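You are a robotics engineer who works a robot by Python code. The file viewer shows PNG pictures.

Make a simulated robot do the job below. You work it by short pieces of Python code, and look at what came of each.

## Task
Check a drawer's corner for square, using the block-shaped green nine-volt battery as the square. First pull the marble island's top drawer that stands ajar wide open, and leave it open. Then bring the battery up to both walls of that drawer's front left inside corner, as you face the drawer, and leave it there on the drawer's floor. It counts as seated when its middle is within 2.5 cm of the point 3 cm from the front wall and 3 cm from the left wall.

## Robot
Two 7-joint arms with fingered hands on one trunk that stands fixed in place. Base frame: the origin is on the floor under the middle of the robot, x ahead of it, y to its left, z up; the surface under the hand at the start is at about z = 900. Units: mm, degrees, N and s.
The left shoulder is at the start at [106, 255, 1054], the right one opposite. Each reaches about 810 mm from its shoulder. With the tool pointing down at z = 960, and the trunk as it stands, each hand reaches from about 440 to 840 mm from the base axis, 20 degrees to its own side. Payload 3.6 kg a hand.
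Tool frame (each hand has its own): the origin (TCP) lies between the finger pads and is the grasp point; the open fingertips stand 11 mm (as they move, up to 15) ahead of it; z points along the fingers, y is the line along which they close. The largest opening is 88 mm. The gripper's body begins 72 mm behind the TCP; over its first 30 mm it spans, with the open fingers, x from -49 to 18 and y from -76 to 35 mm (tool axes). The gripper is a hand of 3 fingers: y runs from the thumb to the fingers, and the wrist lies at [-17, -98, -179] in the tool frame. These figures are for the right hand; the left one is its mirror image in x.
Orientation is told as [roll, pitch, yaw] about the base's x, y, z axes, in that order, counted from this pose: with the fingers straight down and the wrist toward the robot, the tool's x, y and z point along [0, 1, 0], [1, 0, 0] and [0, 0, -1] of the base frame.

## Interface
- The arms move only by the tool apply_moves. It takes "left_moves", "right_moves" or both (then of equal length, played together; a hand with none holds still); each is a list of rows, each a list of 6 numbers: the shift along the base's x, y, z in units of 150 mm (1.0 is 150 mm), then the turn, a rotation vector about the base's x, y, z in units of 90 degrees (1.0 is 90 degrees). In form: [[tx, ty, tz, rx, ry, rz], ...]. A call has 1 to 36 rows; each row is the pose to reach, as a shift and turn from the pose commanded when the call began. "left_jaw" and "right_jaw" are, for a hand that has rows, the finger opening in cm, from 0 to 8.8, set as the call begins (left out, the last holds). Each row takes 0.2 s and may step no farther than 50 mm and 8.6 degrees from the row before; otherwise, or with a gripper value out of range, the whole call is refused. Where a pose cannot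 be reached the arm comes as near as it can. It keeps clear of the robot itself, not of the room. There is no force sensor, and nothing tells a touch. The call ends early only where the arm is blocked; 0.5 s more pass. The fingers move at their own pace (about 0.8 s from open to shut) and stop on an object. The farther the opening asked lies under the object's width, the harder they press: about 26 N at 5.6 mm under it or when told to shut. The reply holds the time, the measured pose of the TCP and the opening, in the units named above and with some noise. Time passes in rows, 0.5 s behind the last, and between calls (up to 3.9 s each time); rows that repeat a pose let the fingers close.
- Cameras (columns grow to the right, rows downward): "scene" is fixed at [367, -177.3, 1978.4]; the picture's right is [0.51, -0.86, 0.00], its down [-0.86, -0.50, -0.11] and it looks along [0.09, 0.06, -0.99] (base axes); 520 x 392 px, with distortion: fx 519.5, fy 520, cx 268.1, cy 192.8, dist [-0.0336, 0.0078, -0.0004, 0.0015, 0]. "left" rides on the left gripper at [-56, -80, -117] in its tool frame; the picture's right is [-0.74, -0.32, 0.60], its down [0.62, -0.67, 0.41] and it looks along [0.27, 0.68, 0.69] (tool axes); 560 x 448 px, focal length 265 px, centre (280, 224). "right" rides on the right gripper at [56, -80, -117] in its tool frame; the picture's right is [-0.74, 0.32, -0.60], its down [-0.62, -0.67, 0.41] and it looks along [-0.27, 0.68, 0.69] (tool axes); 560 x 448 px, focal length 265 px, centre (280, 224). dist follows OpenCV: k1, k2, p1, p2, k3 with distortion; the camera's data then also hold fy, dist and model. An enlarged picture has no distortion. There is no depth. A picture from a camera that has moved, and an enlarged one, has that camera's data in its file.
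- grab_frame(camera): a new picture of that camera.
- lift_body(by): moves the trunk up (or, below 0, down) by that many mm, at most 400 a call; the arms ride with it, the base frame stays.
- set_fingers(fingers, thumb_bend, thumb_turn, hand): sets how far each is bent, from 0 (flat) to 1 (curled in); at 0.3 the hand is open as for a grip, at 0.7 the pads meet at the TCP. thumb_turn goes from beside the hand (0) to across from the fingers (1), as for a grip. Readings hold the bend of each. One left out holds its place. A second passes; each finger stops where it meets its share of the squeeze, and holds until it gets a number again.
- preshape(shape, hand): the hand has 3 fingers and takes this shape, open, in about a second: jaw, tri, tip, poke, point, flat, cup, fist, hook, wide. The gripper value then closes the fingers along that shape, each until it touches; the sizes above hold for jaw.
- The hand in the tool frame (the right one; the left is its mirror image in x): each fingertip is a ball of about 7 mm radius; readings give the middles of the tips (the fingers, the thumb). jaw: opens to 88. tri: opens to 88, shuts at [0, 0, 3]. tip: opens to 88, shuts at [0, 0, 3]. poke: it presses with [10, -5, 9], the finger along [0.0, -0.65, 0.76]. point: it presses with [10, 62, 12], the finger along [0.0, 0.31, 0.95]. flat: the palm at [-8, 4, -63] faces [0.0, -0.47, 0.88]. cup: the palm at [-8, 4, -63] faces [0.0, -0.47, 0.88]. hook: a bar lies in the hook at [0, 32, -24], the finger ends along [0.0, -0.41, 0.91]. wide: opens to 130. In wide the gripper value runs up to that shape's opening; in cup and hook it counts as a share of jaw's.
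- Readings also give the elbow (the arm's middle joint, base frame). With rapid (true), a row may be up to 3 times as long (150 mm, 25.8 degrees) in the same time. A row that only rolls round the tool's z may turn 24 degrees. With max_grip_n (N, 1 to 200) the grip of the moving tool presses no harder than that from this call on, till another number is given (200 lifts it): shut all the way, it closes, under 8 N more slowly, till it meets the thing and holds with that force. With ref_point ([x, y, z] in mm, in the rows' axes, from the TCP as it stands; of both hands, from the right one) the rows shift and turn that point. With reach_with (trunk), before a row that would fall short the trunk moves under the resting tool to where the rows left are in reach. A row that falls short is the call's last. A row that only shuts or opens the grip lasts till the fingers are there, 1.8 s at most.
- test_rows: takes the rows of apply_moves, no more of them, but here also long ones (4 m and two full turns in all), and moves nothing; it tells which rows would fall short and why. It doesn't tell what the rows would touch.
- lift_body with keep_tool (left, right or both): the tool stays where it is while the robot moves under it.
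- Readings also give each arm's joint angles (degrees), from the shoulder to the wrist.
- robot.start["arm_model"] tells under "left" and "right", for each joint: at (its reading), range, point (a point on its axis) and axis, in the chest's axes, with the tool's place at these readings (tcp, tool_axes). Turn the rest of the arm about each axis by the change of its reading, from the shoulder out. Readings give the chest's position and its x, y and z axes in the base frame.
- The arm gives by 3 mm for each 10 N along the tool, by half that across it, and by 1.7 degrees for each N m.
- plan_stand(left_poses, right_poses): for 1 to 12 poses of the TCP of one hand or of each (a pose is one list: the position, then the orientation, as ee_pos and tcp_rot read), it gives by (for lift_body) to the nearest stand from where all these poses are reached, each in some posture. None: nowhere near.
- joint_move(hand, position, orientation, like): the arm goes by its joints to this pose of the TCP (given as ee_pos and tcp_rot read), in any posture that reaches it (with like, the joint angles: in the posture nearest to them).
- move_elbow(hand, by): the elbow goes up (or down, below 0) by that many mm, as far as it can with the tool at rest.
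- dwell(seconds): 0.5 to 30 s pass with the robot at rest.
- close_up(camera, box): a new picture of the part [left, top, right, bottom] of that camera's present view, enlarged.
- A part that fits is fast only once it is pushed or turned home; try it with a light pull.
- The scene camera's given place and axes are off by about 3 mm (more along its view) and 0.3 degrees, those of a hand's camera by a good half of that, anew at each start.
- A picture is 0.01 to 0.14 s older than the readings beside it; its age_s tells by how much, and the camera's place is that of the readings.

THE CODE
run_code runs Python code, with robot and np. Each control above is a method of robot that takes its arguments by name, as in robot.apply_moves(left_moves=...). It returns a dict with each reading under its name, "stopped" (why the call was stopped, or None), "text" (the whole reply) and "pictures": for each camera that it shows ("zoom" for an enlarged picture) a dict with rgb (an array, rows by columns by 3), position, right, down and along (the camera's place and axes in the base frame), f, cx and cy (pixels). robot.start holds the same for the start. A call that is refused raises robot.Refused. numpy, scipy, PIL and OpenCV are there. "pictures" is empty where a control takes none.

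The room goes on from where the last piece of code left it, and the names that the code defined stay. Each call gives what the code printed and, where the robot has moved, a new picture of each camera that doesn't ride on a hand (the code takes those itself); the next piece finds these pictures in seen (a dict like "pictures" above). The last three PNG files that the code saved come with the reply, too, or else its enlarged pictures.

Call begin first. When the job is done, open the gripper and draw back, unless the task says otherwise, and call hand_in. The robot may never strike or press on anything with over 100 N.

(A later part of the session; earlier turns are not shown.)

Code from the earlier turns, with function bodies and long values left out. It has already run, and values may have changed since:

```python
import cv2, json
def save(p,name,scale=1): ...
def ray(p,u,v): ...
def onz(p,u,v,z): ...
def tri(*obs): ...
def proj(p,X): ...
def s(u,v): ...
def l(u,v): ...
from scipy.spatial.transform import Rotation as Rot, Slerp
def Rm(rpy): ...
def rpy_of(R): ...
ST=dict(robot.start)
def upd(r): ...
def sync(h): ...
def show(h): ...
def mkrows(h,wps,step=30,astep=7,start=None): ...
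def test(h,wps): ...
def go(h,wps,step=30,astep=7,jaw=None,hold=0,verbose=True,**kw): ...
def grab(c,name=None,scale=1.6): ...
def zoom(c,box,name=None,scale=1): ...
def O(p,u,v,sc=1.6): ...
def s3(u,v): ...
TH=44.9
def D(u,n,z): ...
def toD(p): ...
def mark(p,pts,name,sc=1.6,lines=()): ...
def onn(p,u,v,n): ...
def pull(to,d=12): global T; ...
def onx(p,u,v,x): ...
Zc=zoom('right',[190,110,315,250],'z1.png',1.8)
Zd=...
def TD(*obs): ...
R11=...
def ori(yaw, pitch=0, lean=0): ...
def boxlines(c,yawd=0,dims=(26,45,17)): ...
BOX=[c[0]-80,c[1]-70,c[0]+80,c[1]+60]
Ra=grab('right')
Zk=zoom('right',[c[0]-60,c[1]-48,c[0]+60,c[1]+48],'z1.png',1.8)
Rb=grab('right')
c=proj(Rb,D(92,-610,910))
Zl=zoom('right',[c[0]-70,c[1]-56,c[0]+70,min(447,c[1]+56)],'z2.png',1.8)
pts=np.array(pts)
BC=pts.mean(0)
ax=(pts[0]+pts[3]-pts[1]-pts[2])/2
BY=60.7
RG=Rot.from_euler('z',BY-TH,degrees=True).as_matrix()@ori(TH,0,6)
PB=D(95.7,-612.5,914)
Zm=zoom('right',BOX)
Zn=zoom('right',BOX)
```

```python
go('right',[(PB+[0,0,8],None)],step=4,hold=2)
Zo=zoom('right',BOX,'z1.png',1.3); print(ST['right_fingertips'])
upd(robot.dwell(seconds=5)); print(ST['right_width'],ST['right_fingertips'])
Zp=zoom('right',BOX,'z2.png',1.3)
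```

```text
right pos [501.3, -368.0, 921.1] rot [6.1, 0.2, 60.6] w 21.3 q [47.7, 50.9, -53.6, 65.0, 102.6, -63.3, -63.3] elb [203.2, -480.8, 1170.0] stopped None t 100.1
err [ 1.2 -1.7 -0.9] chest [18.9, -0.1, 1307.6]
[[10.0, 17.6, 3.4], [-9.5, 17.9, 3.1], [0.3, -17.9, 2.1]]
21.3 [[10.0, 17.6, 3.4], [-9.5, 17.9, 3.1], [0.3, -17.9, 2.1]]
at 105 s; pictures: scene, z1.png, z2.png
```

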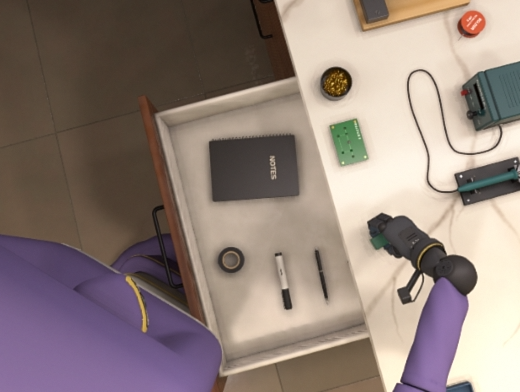

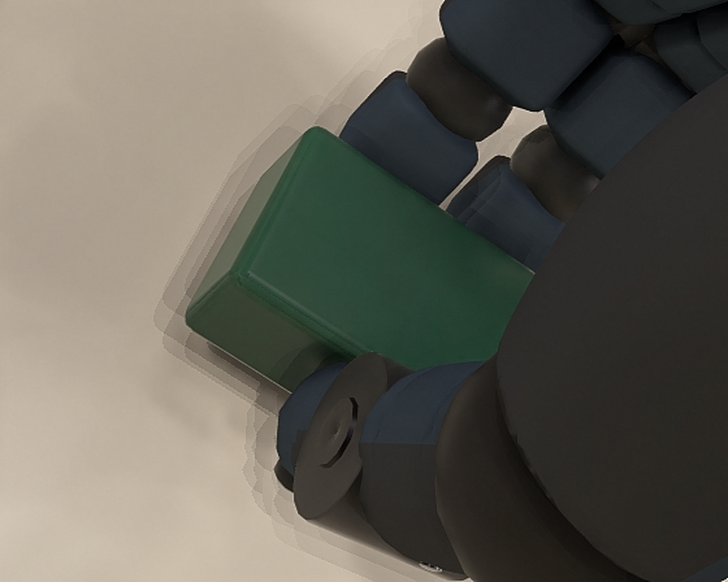

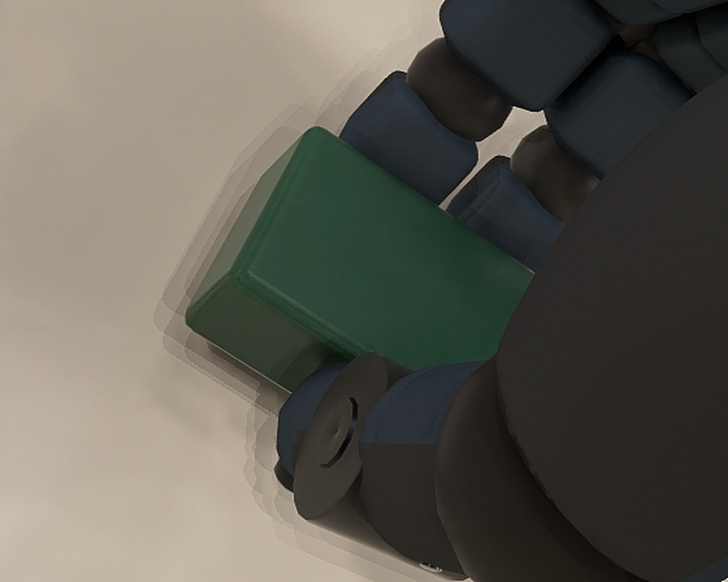

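```python
RP=Rot.from_euler('z',13,degrees=True).as_matrix()@ori(TH,0,6)
for u in (385,375,360):
    print(u); r=test('right',[(PB+[0,0,45],None),(D(170,-470,955),RP),(D(u,-300,900),None),(D(u,-265,800),None),(D(u,-263,728),None)])
    if 'every row' in r['text']: UP=u; break
go('right',[(PB+[0,0,45],None),(D(170,-470,955),RP)],step=15)
go('right',[(D(UP,-300,900),None)],step=15)
go('right',[(D(UP,-280,810),None)],step=10,hold=1)
R13=grab('right'); mark(R13,[D(487,-220,721)],'r.png',2,lines=[(D(487,-220,721),D(300,-220,721)),(D(487,-220,721),D(487,-400,721))]+boxlines(D(UP,-263,729.5),13))
```

```text
385
right hand would fall short: row 9 (row 9: the arm is stretched; short by 17.0 mm and 0.0 degrees; the last pose is in reach with the trunk moved by -100.0 mm; with reach_with the robot looks for a place from which the rows are in reach)
right fingertips at the last pose, as now bent (base frame): [[459.0, 105.0, 726.0], [476.0, 95.0, 724.0], [449.0, 70.0, 726.0]]
375
right hand would fall short: row 9 (row 9: the arm is stretched; short by 5.0 mm and 0.0 degrees; the last pose is in reach with the trunk moved by -100.0 mm; with reach_with the robot looks for a place from which the rows are in reach)
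right fingertips at the last pose, as now bent (base frame): [[452.0, 98.0, 726.0], [469.0, 88.0, 724.0], [442.0, 62.0, 726.0]]
360
every row is in reach
right fingertips at the last pose, as now bent (base frame): [[442.0, 88.0, 726.0], [459.0, 77.0, 724.0], [431.0, 52.0, 726.0]]
right pos [453.3, -212.4, 954.8] rot [5.9, 0.2, 58.2] w 21.5 q [48.6, 52.3, -62.7, 99.2, 82.0, -51.9, -21.5] elb [199.6, -483.5, 1169.5] stopped None t 108.3
err [ 1.1  0.5 -0.2] chest [17.7, 0.0, 1306.1]
right pos [466.5, 41.4, 900.2] rot [5.9, 0.2, 58.1] w 21.5 q [51.3, 12.5, -71.6, 77.2, 55.0, -50.7, 0.7] elb [276.9, -295.8, 1110.7] stopped None t 112.5
err [-0.3 -0.2  0.2] chest [18.3, 2.1, 1307.5]
right pos [454.5, 53.4, 809.3] rot [5.9, 0.2, 58.1] w 21.5 q [44.8, 5.8, -73.7, 60.8, 55.0, -39.1, -8.5] elb [249.3, -258.5, 1080.9] stopped None t 115.2
err [ 1.9 -2.4 -0.7] chest [18.2, 2.4, 1307.5]
at 115 s; pictures: scene, r.png
```

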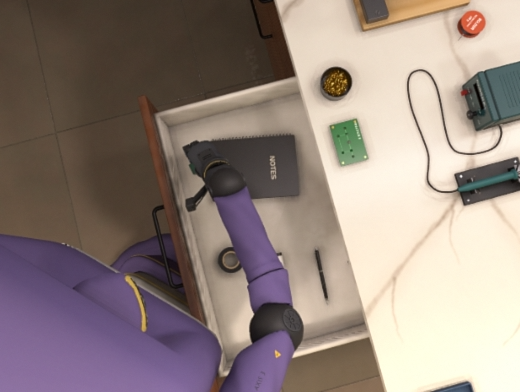

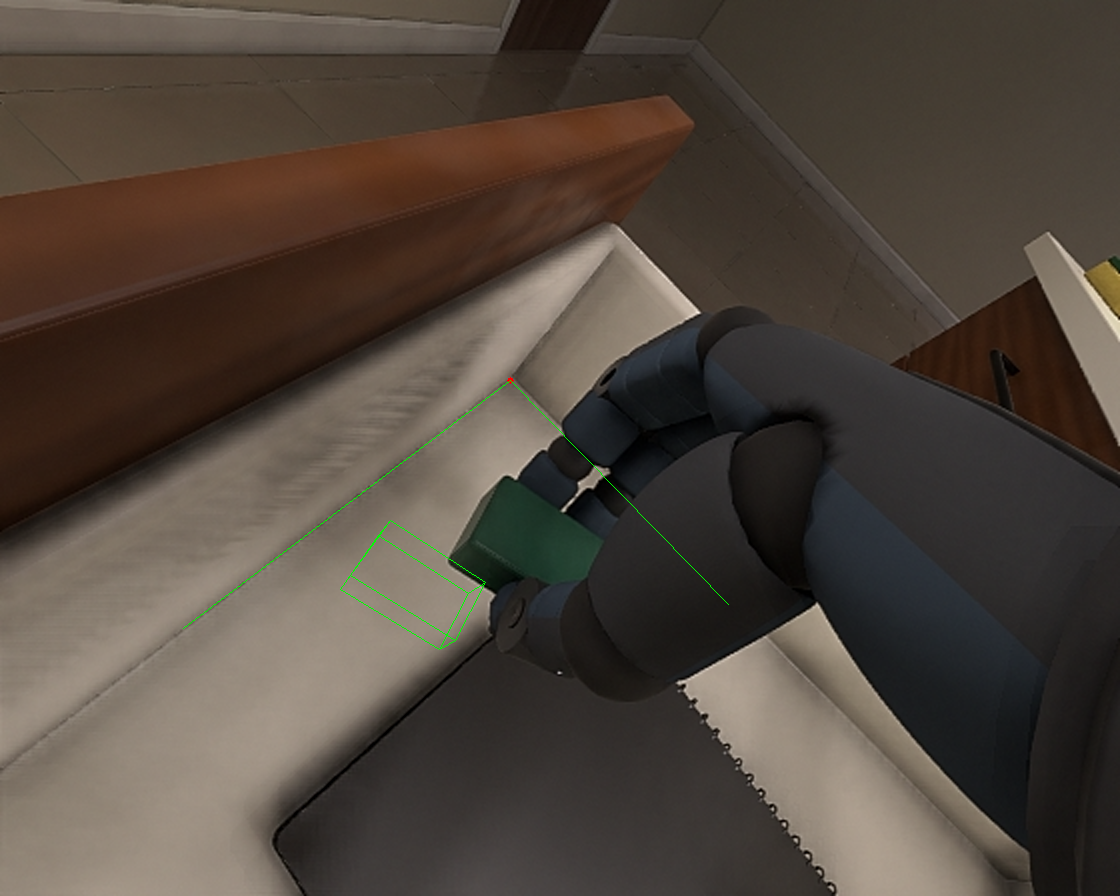

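```python
c=proj(R13,D(487,-220,721)); Zq=zoom('right',[c[0]-50,c[1]-40,c[0]+50,c[1]+40],'z1.png',1.2)
go('right',[(D(UP,-264,790),None),(D(UP,-262,753),None)],step=7,hold=2)
R14=grab('right'); mark(R14,[D(487,-220,721)],'r.png',2,lines=[(D(487,-220,721),D(300,-220,721)),(D(487,-220,721),D(487,-400,721))]+boxlines(D(UP,-262,729.5),13))
zoom('scene',[140,110,260,260],'z2.png',1.8);
```

```text
right pos [440.0, 66.8, 753.0] rot [5.9, 0.2, 58.1] w 21.6 q [42.9, -1.8, -77.5, 44.0, 63.0, -29.3, -18.8] elb [244.6, -217.7, 1075.4] stopped None t 118.7
err [ 0.1 -1.7  0. ] chest [18.1, 2.5, 1307.7]
at 119 s; pictures: scene, z1.png, r.png, z2.png
```

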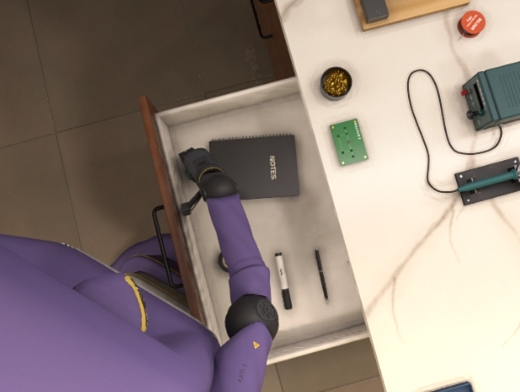

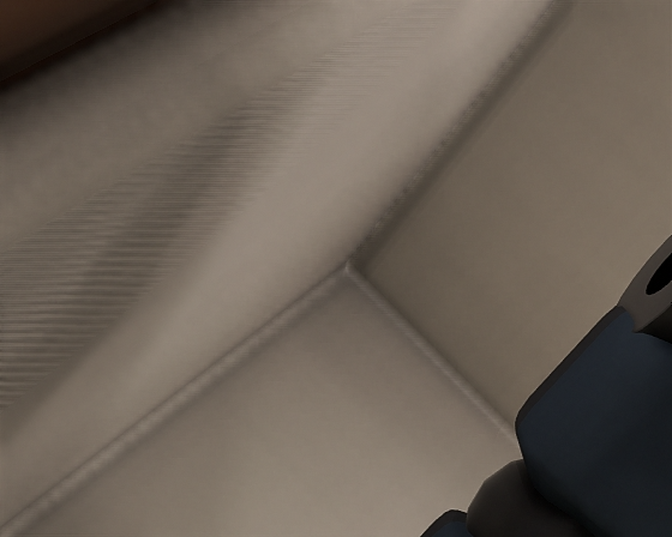

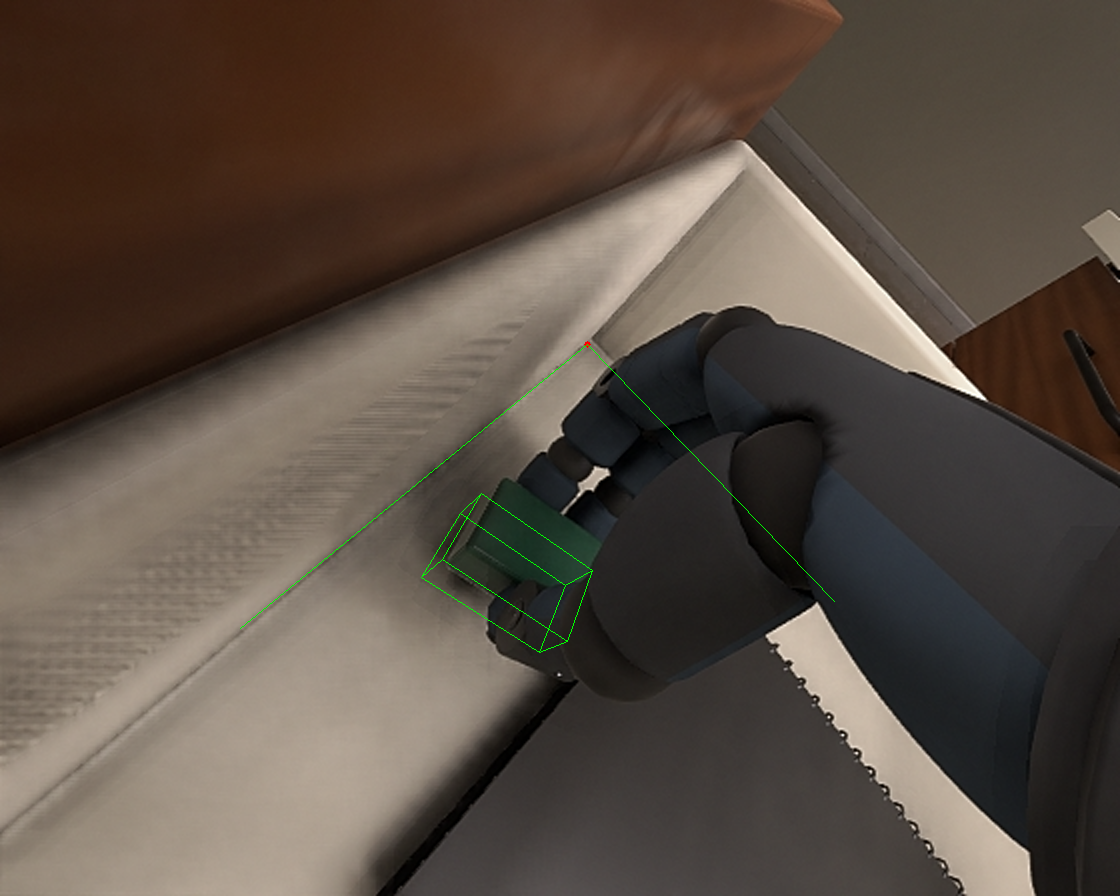

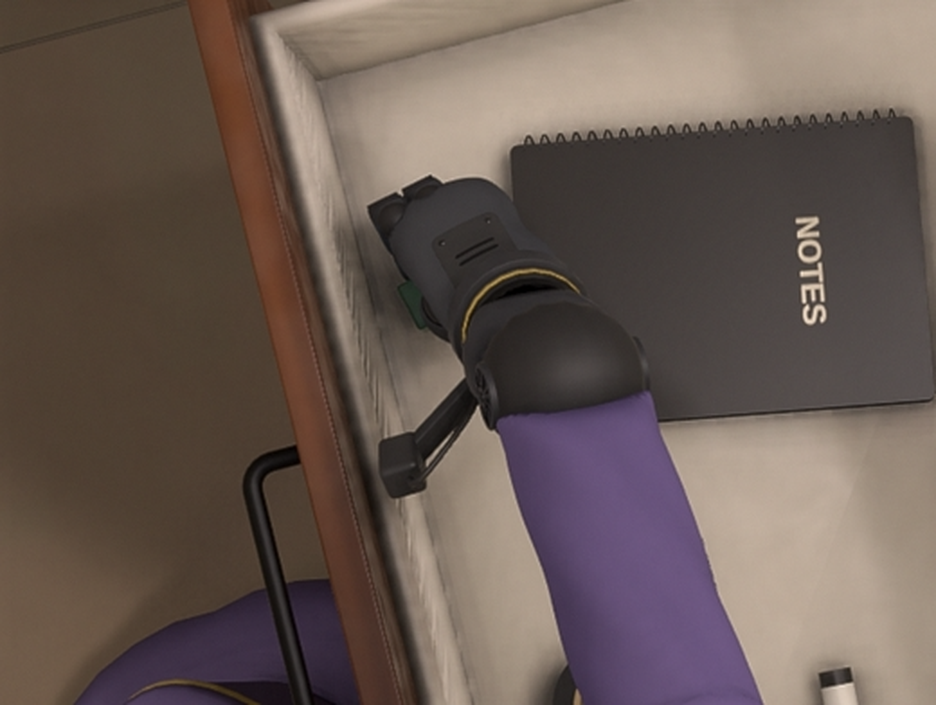

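```python
print(TD(O(Zc,399,360,1.8),O(Zd,464,417,1.8),O(R11,262,62,2),O(Zq,349,263,1.2),O(R14,591,342,2)))
print(TD(O(Zc,399,360,1.8),O(Zd,464,417,1.8),O(Zq,349,263,1.2),O(R14,591,342,2)))
go('right',[(D(UP,-261,739),None)],step=4,hold=1,verbose=False)
for z in (737,735,733,731.5):
    go('right',[(D(UP,-261,z),None)],step=2,hold=1,verbose=False)
    zs=[robot.grab_frame(camera='right')['pictures']['right']['position'][2] for _ in range(2)]
    print(z,toD(ST['right_ee_pos']),ST['right_tcp_rot'],ST['right_width'],ST['right_fingertips'],np.round(zs,1))
    if ST['right_ee_pos'][2]-z>2: break
Zr=zoom('right',BOX,'z1.png',1.5)
```

```text
(array([ 484.6, -220.9,  724.6]), [0.4, 0.7, 2.4, 1.4, 0.4])
(array([ 485. , -221. ,  725.1]), [0.3, 0.5, 1.0, 0.3])
737 [ 360.1 -262.   737.2] [6.0, 0.2, 58.1] 21.6 [[10.0, 18.4, 2.3], [-9.9, 16.9, 1.6], [-0.1, -19.3, 2.7]] [859.4 859.4]
735 [ 359.5 -261.9  735.8] [5.9, 0.2, 58.1] 21.6 [[10.0, 18.4, 2.3], [-9.9, 16.9, 1.6], [-0.1, -19.3, 2.7]] [858.1 858.1]
733 [ 360.7 -261.8  734. ] [5.9, 0.2, 58.1] 21.7 [[10.0, 18.4, 2.3], [-9.9, 16.9, 1.6], [-0.1, -19.3, 2.7]] [857.5 857.5]
731.5 [ 361.2 -262.   733.7] [6.0, 0.2, 58.2] 21.7 [[10.0, 18.4, 2.3], [-9.9, 16.9, 1.6], [-0.1, -19.3, 2.7]] [857.3 857.3]
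at 122 s; pictures: scene, z1.png
```

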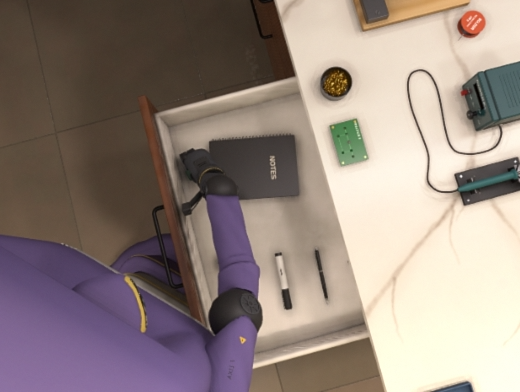

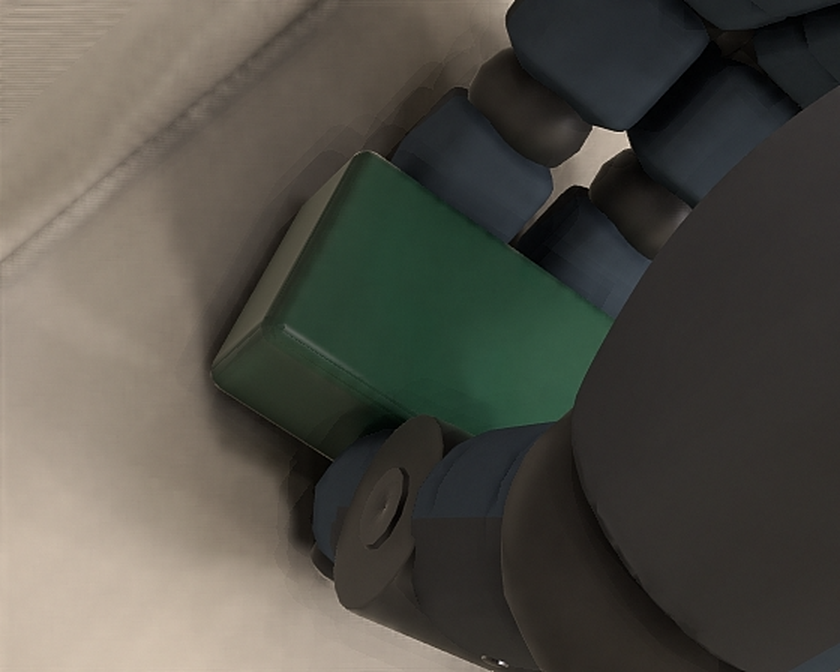

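```python
go('right',[(D(UP,-261,734),None)],step=3,hold=1,verbose=False)
go('right',[(D(UP,-261,734),None)],jaw=4.0,hold=4)
go('right',[(D(UP,-262,765),None),(D(UP-5,-275,800),None)],step=7,hold=1)
R15=grab('right'); c=proj(R15,D(UP,-262,731)); Zs=zoom('right',[c[0]-70,c[1]-56,c[0]+70,c[1]+56]); mark(Zs,[],'z1.png',1.6,lines=boxlines(D(UP,-262,731),13))
w=[(D(UP-20,-320,900),None),(D(200,-470,1020),[0,0,45]),(D(20,-590,1120),[0,0,20])]
r=test('right',w)
if 'every row' in r['text']: go('right',w,step=25)
Zt=zoom('scene',[140,90,260,200],'z2.png',2)
```

```text
right pos [439.8, 69.3, 733.9] rot [5.9, 0.0, 58.1] w 42.3 q [42.5, -6.4, -77.2, 33.3, 72.4, -25.9, -30.7] elb [236.3, -192.4, 1076.1] stopped None t 124.4
err [ 0.6  0.1 -0.1] chest [16.7, 2.0, 1308.1]
right pos [445.8, 55.7, 800.8] rot [5.9, 0.2, 58.2] w 40.5 q [47.4, 6.4, -81.3, 60.6, 57.4, -34.7, -4.1] elb [261.9, -259.5, 1090.3] stopped None t 127.2
err [ 0.2 -0.1  0.8] chest [17.9, 1.6, 1307.1]
every row is in reach
right fingertips at the last pose, as now bent (base frame): [[454.0, -386.0, 1116.0], [461.0, -404.0, 1116.0], [404.0, -414.0, 1117.0]]
right pos [430.4, -404.3, 1119.5] rot [0.2, 0.0, 20.3] w 40.5 q [59.8, 87.6, -58.3, 116.4, 82.5, -53.4, 10.2] elb [74.1, -563.8, 1300.2] stopped None t 133.1
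err [-0.2 -0.5 -0.5] chest [18.9, -0.4, 1308.9]
at 133 s; pictures: scene, z1.png, z2.png
```

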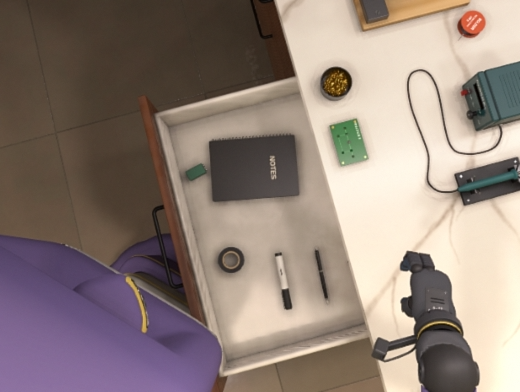

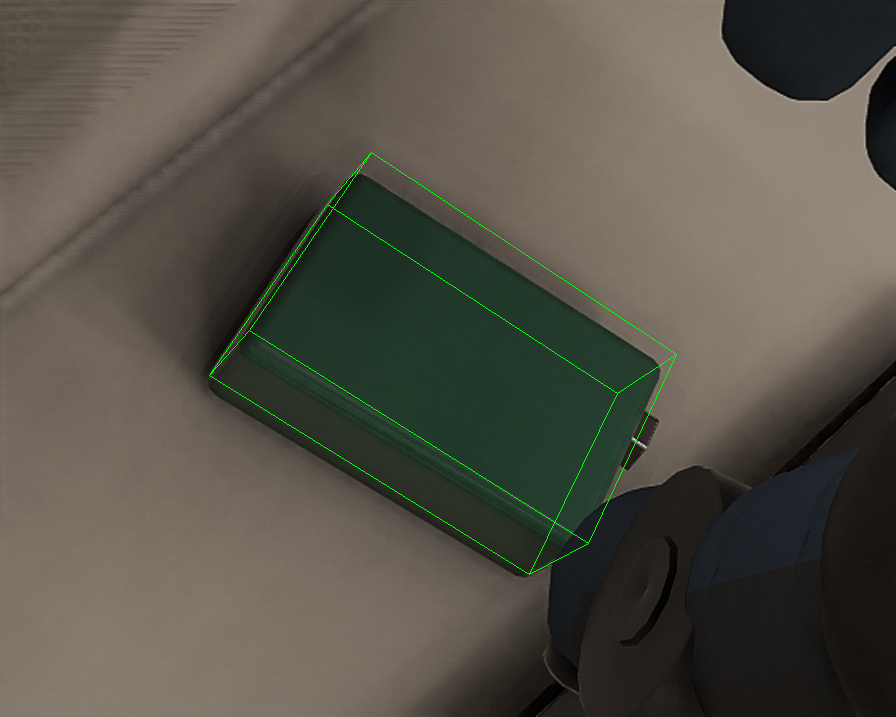

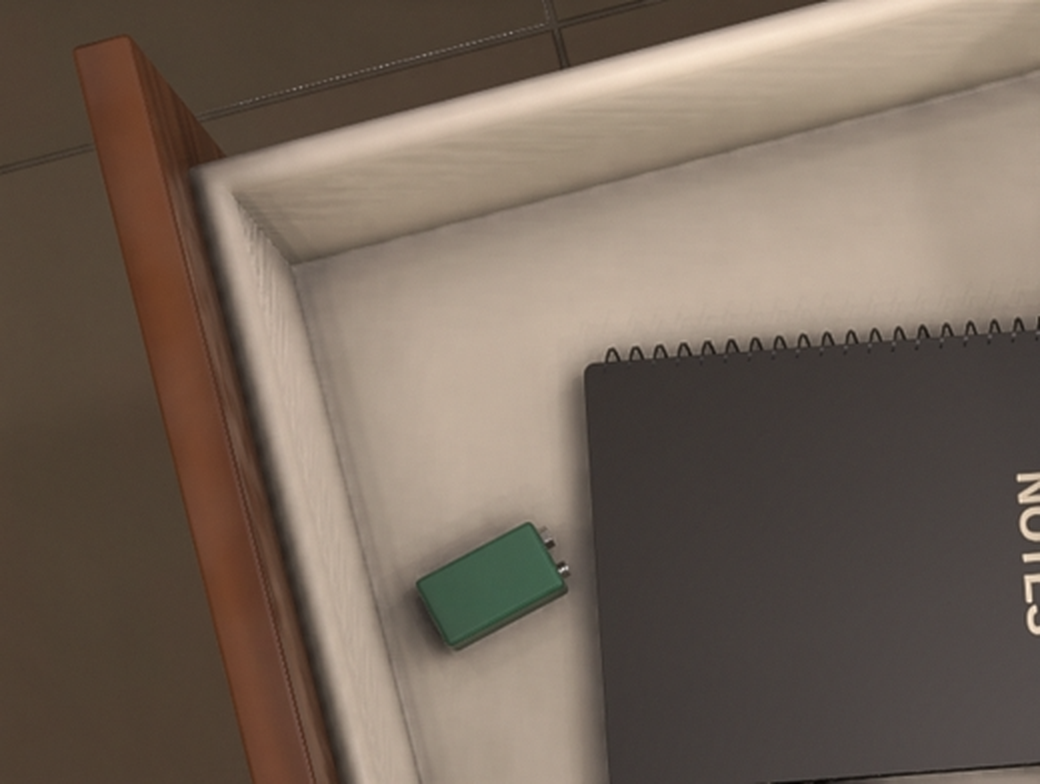

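```python
rr=robot.set_fingers(fingers=0.17,thumb_bend=0.3,hand='left'); upd(rr); print(ST['left_fingertips'],ST['left_bend'])
tipL=np.mean(ST['left_fingertips'][:2],0); print(tipL)
for pit,lean in [(15,18),(20,18),(25,18)]:
    Rr=ori(TH,pit,lean)
    pts=[D(325,-268,734),D(360,-250,734),D(456,-248,734)]
    print(pit,lean,'thumb',toD(pts[0]+Rr@(np.array(ST['left_fingertips'][2])-tipL)),'wrist',(pts[2]+Rr@(np.array([17,-98,-179])-tipL)).round())
    test('left',[([420,200,1080],[0,0,0]),(D(340,-320,980),Rr),(D(325,-275,850)-Rr@tipL,None)]+[(q-Rr@tipL,None) for q in pts])
```

```text
[[-10.1, 66.1, -1.4], [10.6, 66.9, -0.9], [3.8, -51.5, 0.3]] [0.19, 0.37, 1.0]
[ 0.25 66.5  -1.15]
15 18 thumb [ 210.6 -273.6  762.8] wrist [454.  31. 943.]
left hand would fall short: row 10 (row 10: the arm would meet the robot's body; short by 10.0 mm and 0.0 degrees; another posture of the arm reaches the last pose; with reach_with the robot looks for a place from which the rows are in reach)
left fingertips at the last pose, as now bent (base frame): [[504.0, 139.0, 732.0], [490.0, 152.0, 738.0], [420.0, 61.0, 765.0]]
20 18 thumb [ 213.6 -276.7  772.2] wrist [469.  42. 952.]
every row is in reach
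left fingertips at the last pose, as now bent (base frame): [[504.0, 139.0, 732.0], [490.0, 152.0, 738.0], [424.0, 61.0, 774.0]]
25 18 thumb [ 217.4 -279.6  781.3] wrist [485.  55. 959.]
every row is in reach
left fingertips at the last pose, as now bent (base frame): [[504.0, 139.0, 732.0], [490.0, 152.0, 738.0], [429.0, 62.0, 783.0]]
at 134 s; pictures: scene
```

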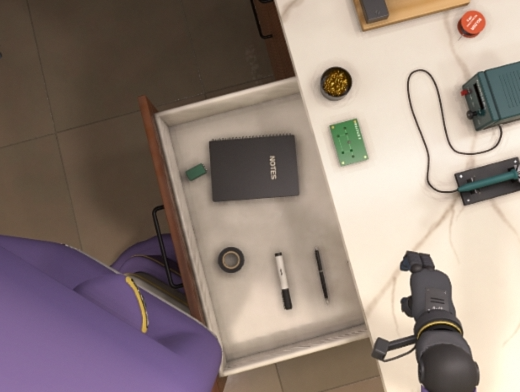

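```python
RL=ori(TH,21,18)
def tp(u,n,z,Rr=None): return D(u,n,z)-(RL if Rr is None else Rr)@tipL
def tips():
    Rr=Rm(ST['left_tcp_rot']); return [toD(np.array(ST['left_ee_pos'])+Rr@np.array(t)) for t in ST['left_fingertips']]
go('left',[([420,200,1080],[0,0,0])],step=25,astep=5)
go('left',[(D(340,-320,980),RL)],step=20,astep=5)
go('left',[(tp(325,-270,850),None),(tp(325,-266,790),None)],step=15,hold=1)
print(tips())
L16=grab('left'); mark(L16,[D(487,-220,722)],'l.png',2,lines=[(D(487,-220,722),D(300,-220,722)),(D(487,-220,722),D(487,-400,722))]+boxlines(D(358,-262,731),12))
zoom('scene',[140,110,260,260],'z2.png',1.8);
```

```text
left pos [417.7, 197.7, 1082.2] rot [0.2, -0.2, -0.3] w 106.1 q [93.9, 54.2, -103.1, 134.0, 44.8, -76.7, 87.5] elb [239.4, 490.5, 1312.8] stopped None t 137.1
err [-2.3 -2.3  2.2] chest [17.8, -1.4, 1312.2]
left pos [465.9, 13.1, 979.6] rot [19.5, 20.1, 51.6] w 106.1 q [79.4, -3.3, -96.9, 60.9, 72.8, -100.7, 108.0] elb [336.9, 207.0, 1241.3] stopped None t 140.7
err [-0.8 -0.2 -0.4] chest [17.5, -1.5, 1312.5]
left pos [376.7, -8.6, 812.4] rot [19.5, 20.1, 51.6] w 106.1 q [54.7, -8.1, -95.2, 54.3, 50.9, -93.0, 113.1] elb [274.1, 181.9, 1122.6] stopped None t 144.2
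err [-2.1 -0.3  0.8] chest [17.8, -2.5, 1312.0]
[array([ 326.3, -275.1,  787.6]), array([ 326.6, -255.7,  794.5]), array([ 212.8, -273.3,  831.4])]
at 144 s; pictures: scene, l.png, z2.png
```

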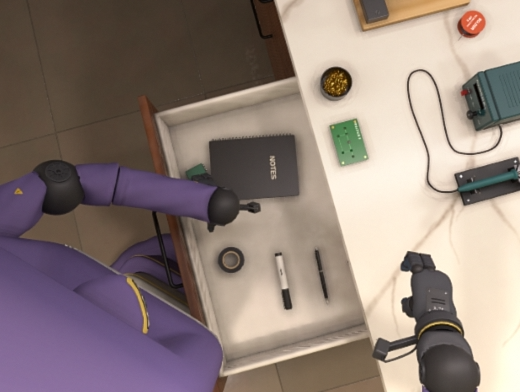

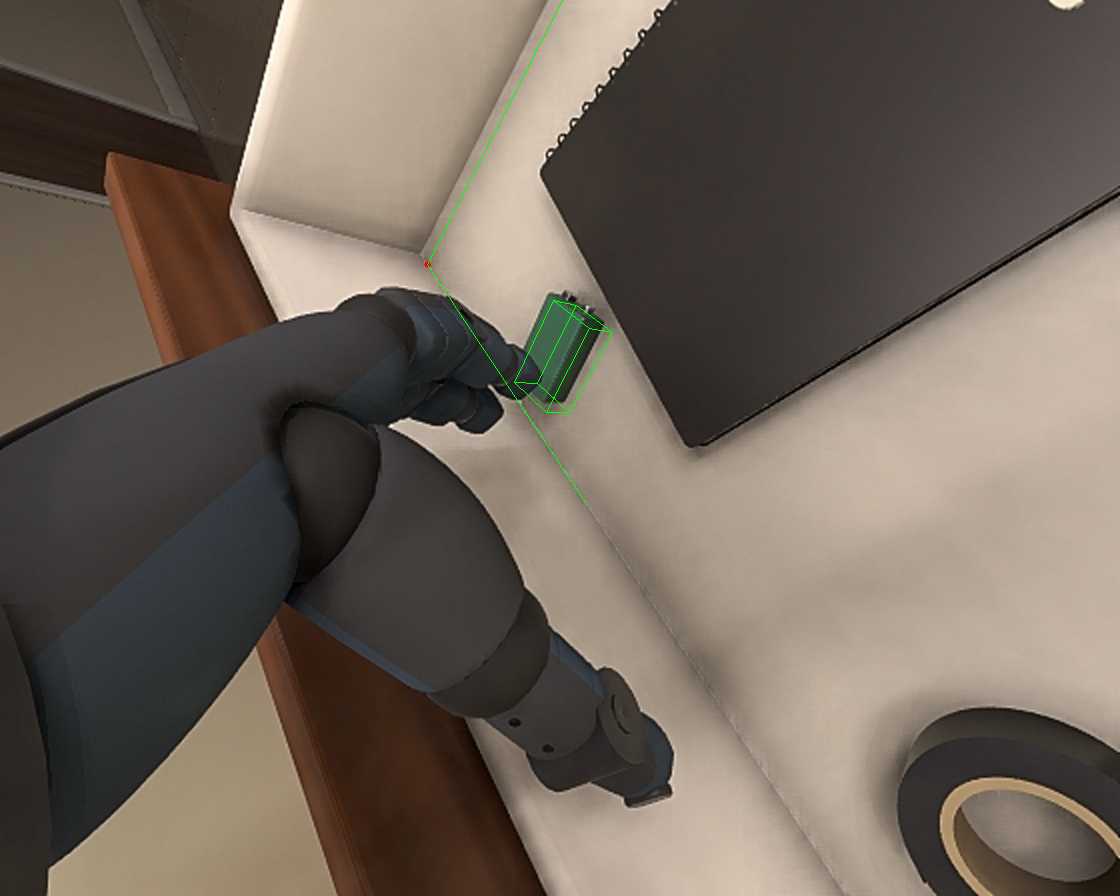

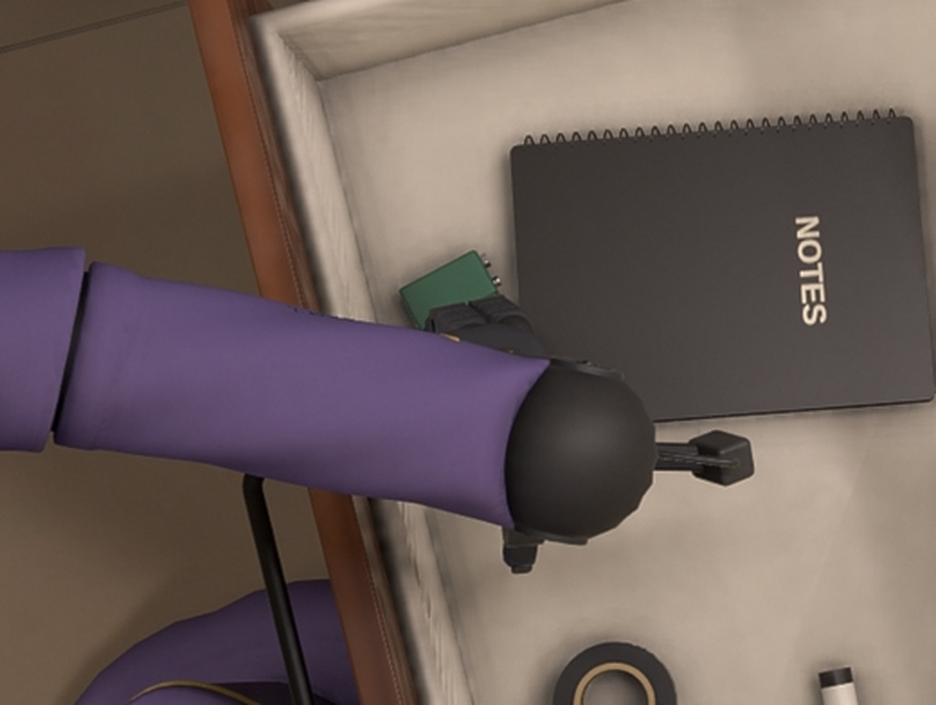

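```python
for pit,lean in [(21,12),(24,12)]:
    RL=ori(TH,pit,lean)
    r=test('left',[(tp(324,-265,780),RL),(tp(324,-264,733),None),(tp(400,-261,733),None),(tp(458,-260,733),None)])
    if 'every row' in r['text']: break
print(pit,lean)
if 'every row' in r['text']:
    go('left',[(tp(324,-265,780),RL),(tp(324,-264,745),None)],step=7,astep=3,hold=1); print(tips())
    for z in (739,736,734):
        go('left',[(tp(324,-264,z),None)],step=3,hold=1,verbose=False); print(z,tips(),ST['left_fingertips'])
    L17=grab('left'); c=proj(L17,D(345,-262,731)); zoom('left',[c[0]-70,c[1]-56,c[0]+70,c[1]+56],'z1.png',1.8)
```

```text
every row is in reach
left fingertips at the last pose, as now bent (base frame): [[516.0, 134.0, 733.0], [503.0, 148.0, 737.0], [432.0, 58.0, 775.0]]
21 12
left pos [372.9, -7.0, 768.7] rot [13.2, 20.9, 49.4] w 106.1 q [49.0, -6.5, -94.1, 52.8, 43.1, -84.4, 114.2] elb [255.4, 191.6, 1102.0] stopped None t 146.2
err [-2.2 -1.1  1.5] chest [17.7, -2.4, 1312.2]
[array([ 324.6, -273.9,  744.1]), array([ 325. , -253.8,  748.9]), array([ 211.3, -267.5,  787.9])]
739 [array([ 325.5, -273.3,  737. ]), array([ 325.9, -253.3,  741.8]), array([ 212.2, -267. ,  780.8])] [[-10.5, 69.3, -2.6], [10.1, 69.4, -3.1], [4.5, -51.4, 0.1]]
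736 [array([ 324.6, -274.6,  736.5]), array([ 325. , -254.5,  741.3]), array([ 211.4, -268. ,  780.5])] [[-10.5, 69.3, -2.6], [10.1, 69.4, -3.1], [4.5, -51.4, 0.1]]
734 [array([ 325.5, -275.3,  733.4]), array([ 325.9, -255.3,  738.2]), array([ 212.2, -268.9,  777.2])] [[-10.5, 69.3, -2.6], [10.1, 69.4, -3.1], [4.5, -51.4, 0.1]]
at 148 s; pictures: scene, z1.png
```

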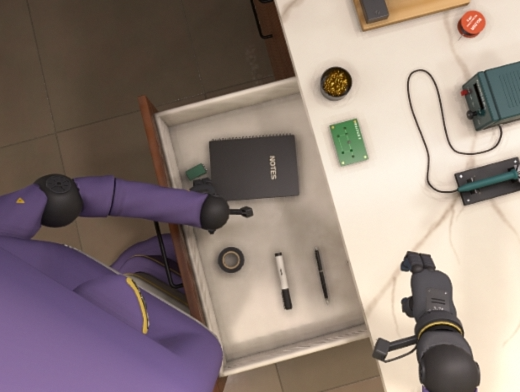

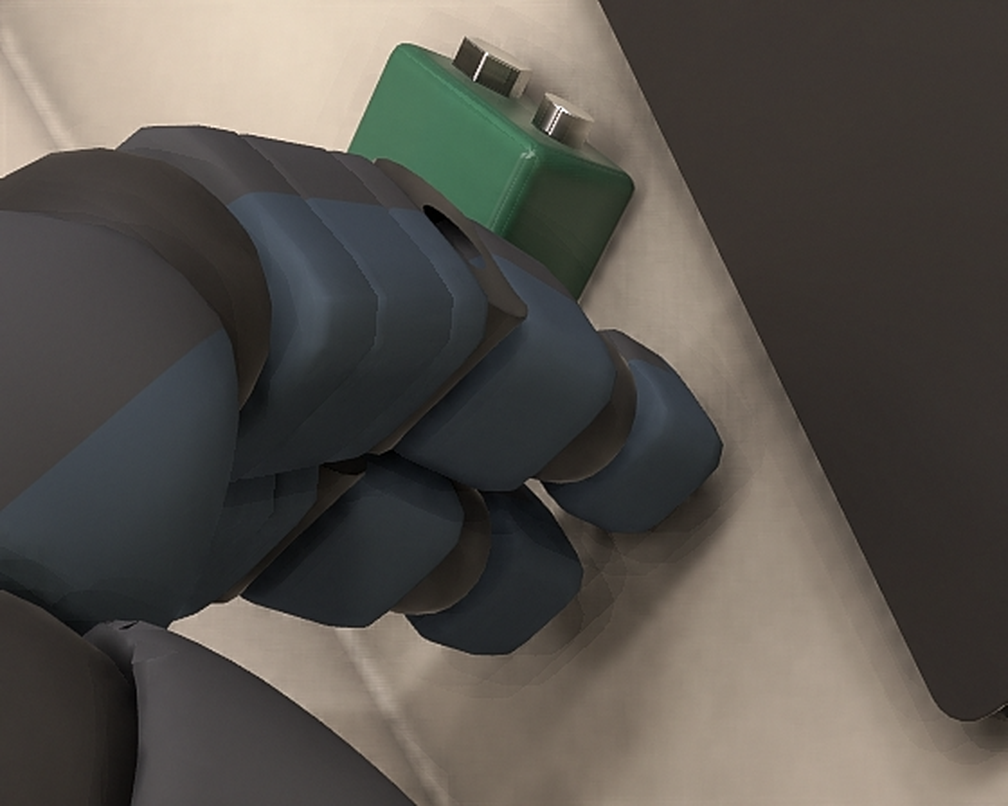

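```python
tipL=np.mean(ST['left_fingertips'][:2],0)
for z in (734,732.5,731,729.5,728):
    go('left',[(tp(326,-263,z),None)],step=3,hold=1,verbose=False)
    t=tips(); m=(t[0][2]+t[1][2])/2
    print(z,round(m,1),t[:2],ST['left_fingertips'][:2],ST['left_tcp_rot'],grab('left')['position'])
    if m-z>2.6: break
```

```text
734 736.3 [array([ 325. , -272.2,  733.9]), array([ 325.4, -252.2,  738.7])] [[-10.5, 69.3, -2.6], [10.1, 69.4, -3.1]] [13.2, 20.8, 49.4] [408.8 -89.5 881. ]
732.5 733.6 [array([ 324.6, -273. ,  731.2]), array([ 325., -253.,  736.])] [[-10.5, 69.3, -2.6], [10.1, 69.4, -3.1]] [13.2, 20.9, 49.4] [407.5 -90.3 878.7]
731 731.4 [array([ 324.3, -272.9,  729. ]), array([ 324.8, -252.8,  733.8])] [[-10.5, 69.3, -2.6], [10.1, 69.4, -3.1]] [13.3, 20.9, 49.3] [407.5 -90.2 877.7]
729.5 730.7 [array([ 324.6, -272.2,  728.3]), array([ 325. , -252.1,  733.1])] [[-10.5, 69.3, -2.6], [10.1, 69.4, -3.1]] [13.1, 20.6, 49.4] [408.2 -90.  876.5]
728 732.6 [array([ 326.8, -273.3,  730.8]), array([ 327.3, -254.3,  734.4])] [[-10.1, 68.8, -4.4], [9.3, 69.4, -4.1]] [13.0, 20.4, 49.3] [407.9 -89.8 874.9]
at 151 s; pictures: scene
```

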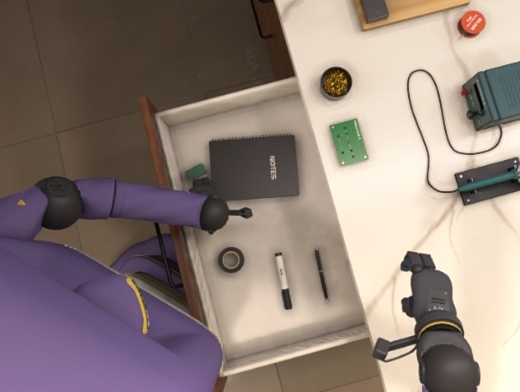

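```python
go('left',[(tp(326,-263,732.2),None)],step=3,hold=1,verbose=False); print(tips())
go('left',[(tp(345,-263,732.2),None),(tp(395,-260,732.2),None)],step=4,hold=1); print(tips(),ST['left_fingertips'])
L18=grab('left'); c=proj(L18,D(415,-260,731)); zoom('left',[c[0]-80,c[1]-64,c[0]+80,c[1]+64],'z1.png',1.6)
Zt=zoom('scene',[140,90,260,200],'z2.png',2)
```

```text
[array([ 326.9, -272.7,  731.2]), array([ 326.1, -253.6,  735.5]), array([ 210.2, -267.9,  772.8])]
left pos [418.9, 46.5, 756.1] rot [13.3, 20.9, 49.4] w 106.3 q [50.0, -3.2, -91.3, 46.0, 43.3, -78.7, 105.2] elb [262.3, 205.8, 1100.2] stopped None t 156.4
err [-1.   1.4  2.2] chest [17.8, -2.3, 1312.2]
[array([ 395.4, -268.3,  731.8]), array([ 395.5, -248. ,  736.5]), array([ 281.7, -262.9,  773.6])] [[-10.3, 69.6, -3.0], [10.6, 69.5, -3.2], [3.3, -50.8, 1.5]]
at 156 s; pictures: scene, z1.png, z2.png
```

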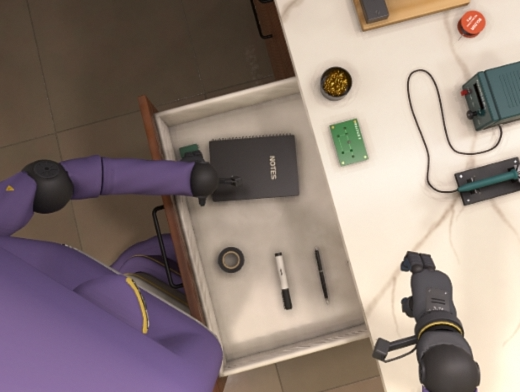

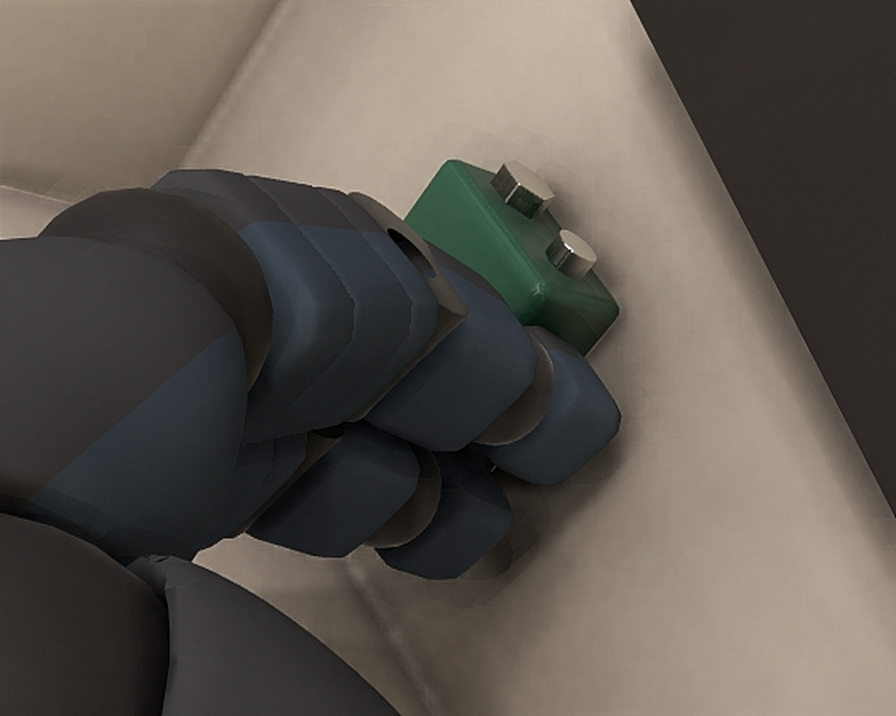

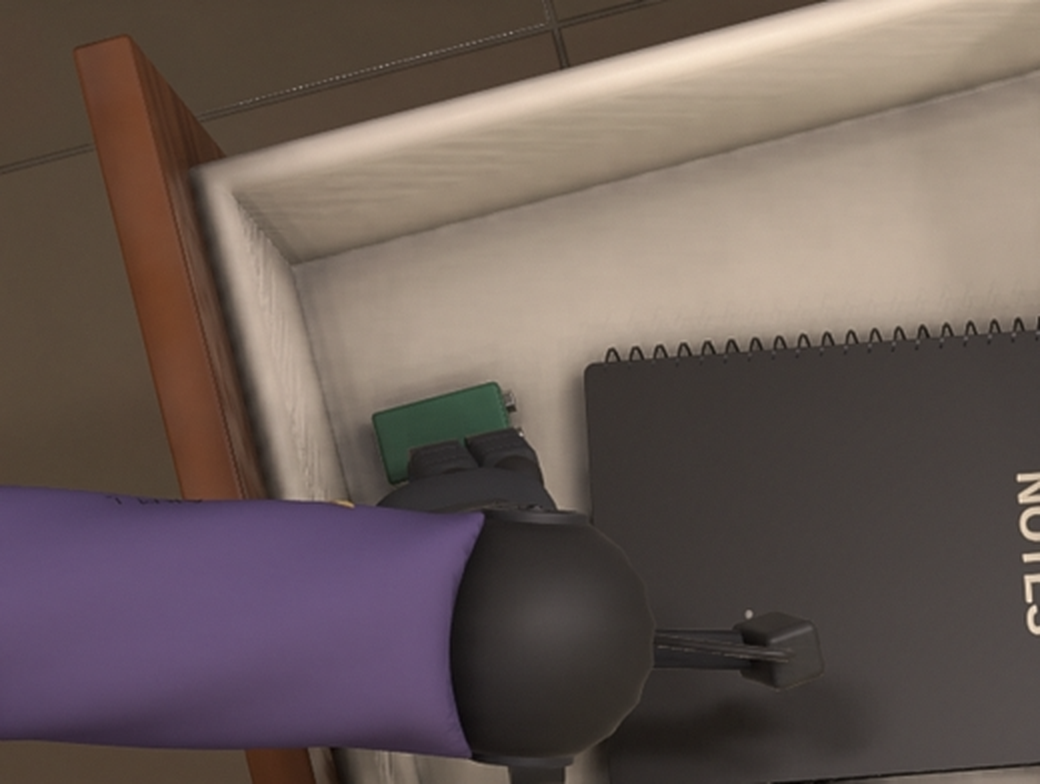

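```python
CS=toD(onz(*O(Zt,293,264,2),722.5)); print('corner',CS,'wall pts',toD(onz(*O(Zt,800,131,2),722.5)),toD(onz(*O(Zt,345,490,2),722.5)))
a=toD(onz(*O(Zt,371,414,2),739)); b=toD(onz(*O(Zt,499,381,2),739)); print(a,b)
gap=CS[0]-(a[0]+b[0])/2; print('gap',gap)
UE=395+gap
go('left',[(tp(UE-4,-259,731.8),None)],step=4,hold=1); print(tips(),ST['left_fingertips'])
L18=grab('left'); c=proj(L18,D(470,-260,731)); zoom('left',[c[0]-80,c[1]-64,c[0]+80,c[1]+64],'z1.png',1.6)
Zt=zoom('scene',[140,90,260,200],'z2.png',2)
```

```text
corner [ 488.2 -220.3  722.5] wall pts [ 490.  -402.3  722.5] [ 406.3 -219.4  722.5]
[ 426.1 -236.2  739. ] [ 426.3 -281.2  739. ]
gap 61.99999999999994
left pos [458.8, 87.2, 754.7] rot [13.3, 20.9, 49.4] w 106.3 q [51.7, -2.3, -88.8, 37.4, 44.7, -73.9, 96.3] elb [268.4, 215.4, 1114.1] stopped None t 159.8
err [-1.4  0.5  1.2] chest [17.9, -2.2, 1312.2]
[array([ 452.4, -267.7,  730.4]), array([ 452.5, -247.3,  735.1]), array([ 338.7, -262.3,  772.2])] [[-10.3, 69.6, -3.0], [10.6, 69.5, -3.2], [3.3, -50.8, 1.5]]
at 160 s; pictures: scene, z1.png, z2.png
```

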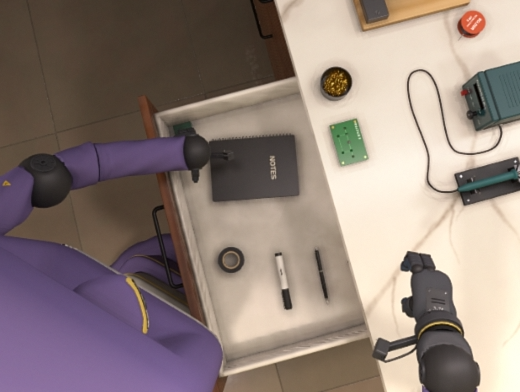

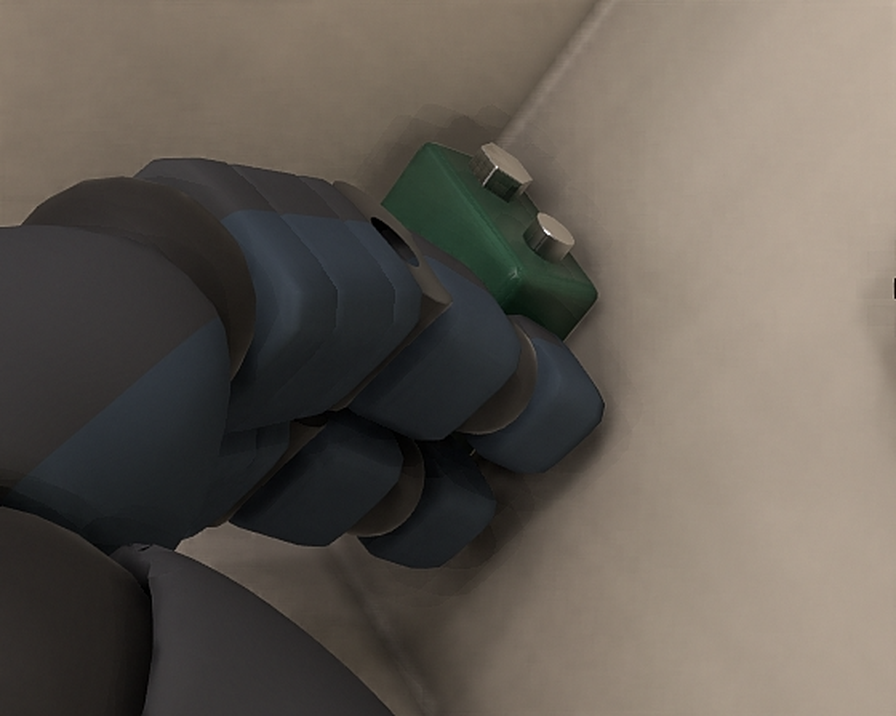

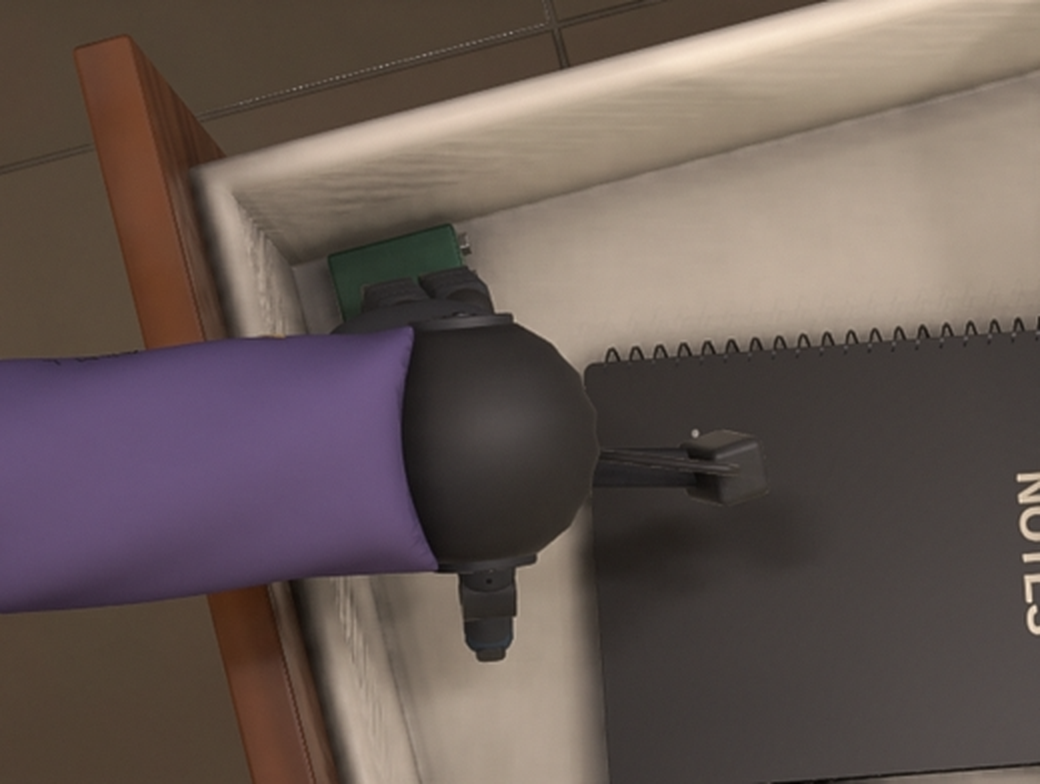

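```python
def batpos(name=None):
    Z=zoom('scene',[160,108,215,150]); im=np.asarray(Z['rgb']).astype(float)
    m=((im[...,1]>im[...,0]*1.25+5)&(im[...,1]>im[...,2]*1.05)).astype(np.uint8)
    m=cv2.morphologyEx(m,cv2.MORPH_OPEN,np.ones((3,3),np.uint8))
    ys,xs=np.nonzero(m)
    P=np.array([toD(onz(Z,x,y,738.5)) for x,y in zip(xs[::7],ys[::7])])
    if name: save(Z,name,2)
    return dict(umax=np.percentile(P[:,0],99.5),umin=np.percentile(P[:,0],.5),nmax=np.percentile(P[:,1],99.5),nmin=np.percentile(P[:,1],.5)),Z
print(batpos()[0])
for du in (-2,0,1.5,3):
    go('left',[(tp(UE+du,-259,731.8),None)],step=2,hold=1,verbose=False)
    print(du,tips()[:2],ST['left_fingertips'][:2],batpos()[0])
    if abs(ST['left_fingertips'][0][1]-69.6)>1 or tips()[0][0]<UE+du-2: break
_,Zu=batpos('z2.png')
```

```text
{'umax': np.float64(472.6825), 'umin': np.float64(469.3175), 'nmax': np.float64(-269.33500000000004), 'nmin': np.float64(-277.7475)}
-2 [array([ 453.2, -266.8,  729.9]), array([ 453.3, -246.4,  734.6])] [[-10.3, 69.6, -3.0], [10.6, 69.5, -3.2]] {'umax': np.float64(486.258), 'umin': np.float64(472.3), 'nmax': np.float64(-256.228), 'nmin': np.float64(-276.693)}
0 [array([ 454.7, -267.4,  730.3]), array([ 454.8, -247.1,  735. ])] [[-10.3, 69.6, -3.0], [10.6, 69.5, -3.2]] {'umax': np.float64(487.4715), 'umin': np.float64(486.3095), 'nmax': np.float64(-239.9095), 'nmin': np.float64(-276.5905)}
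at 161 s; pictures: scene, z2.png
```

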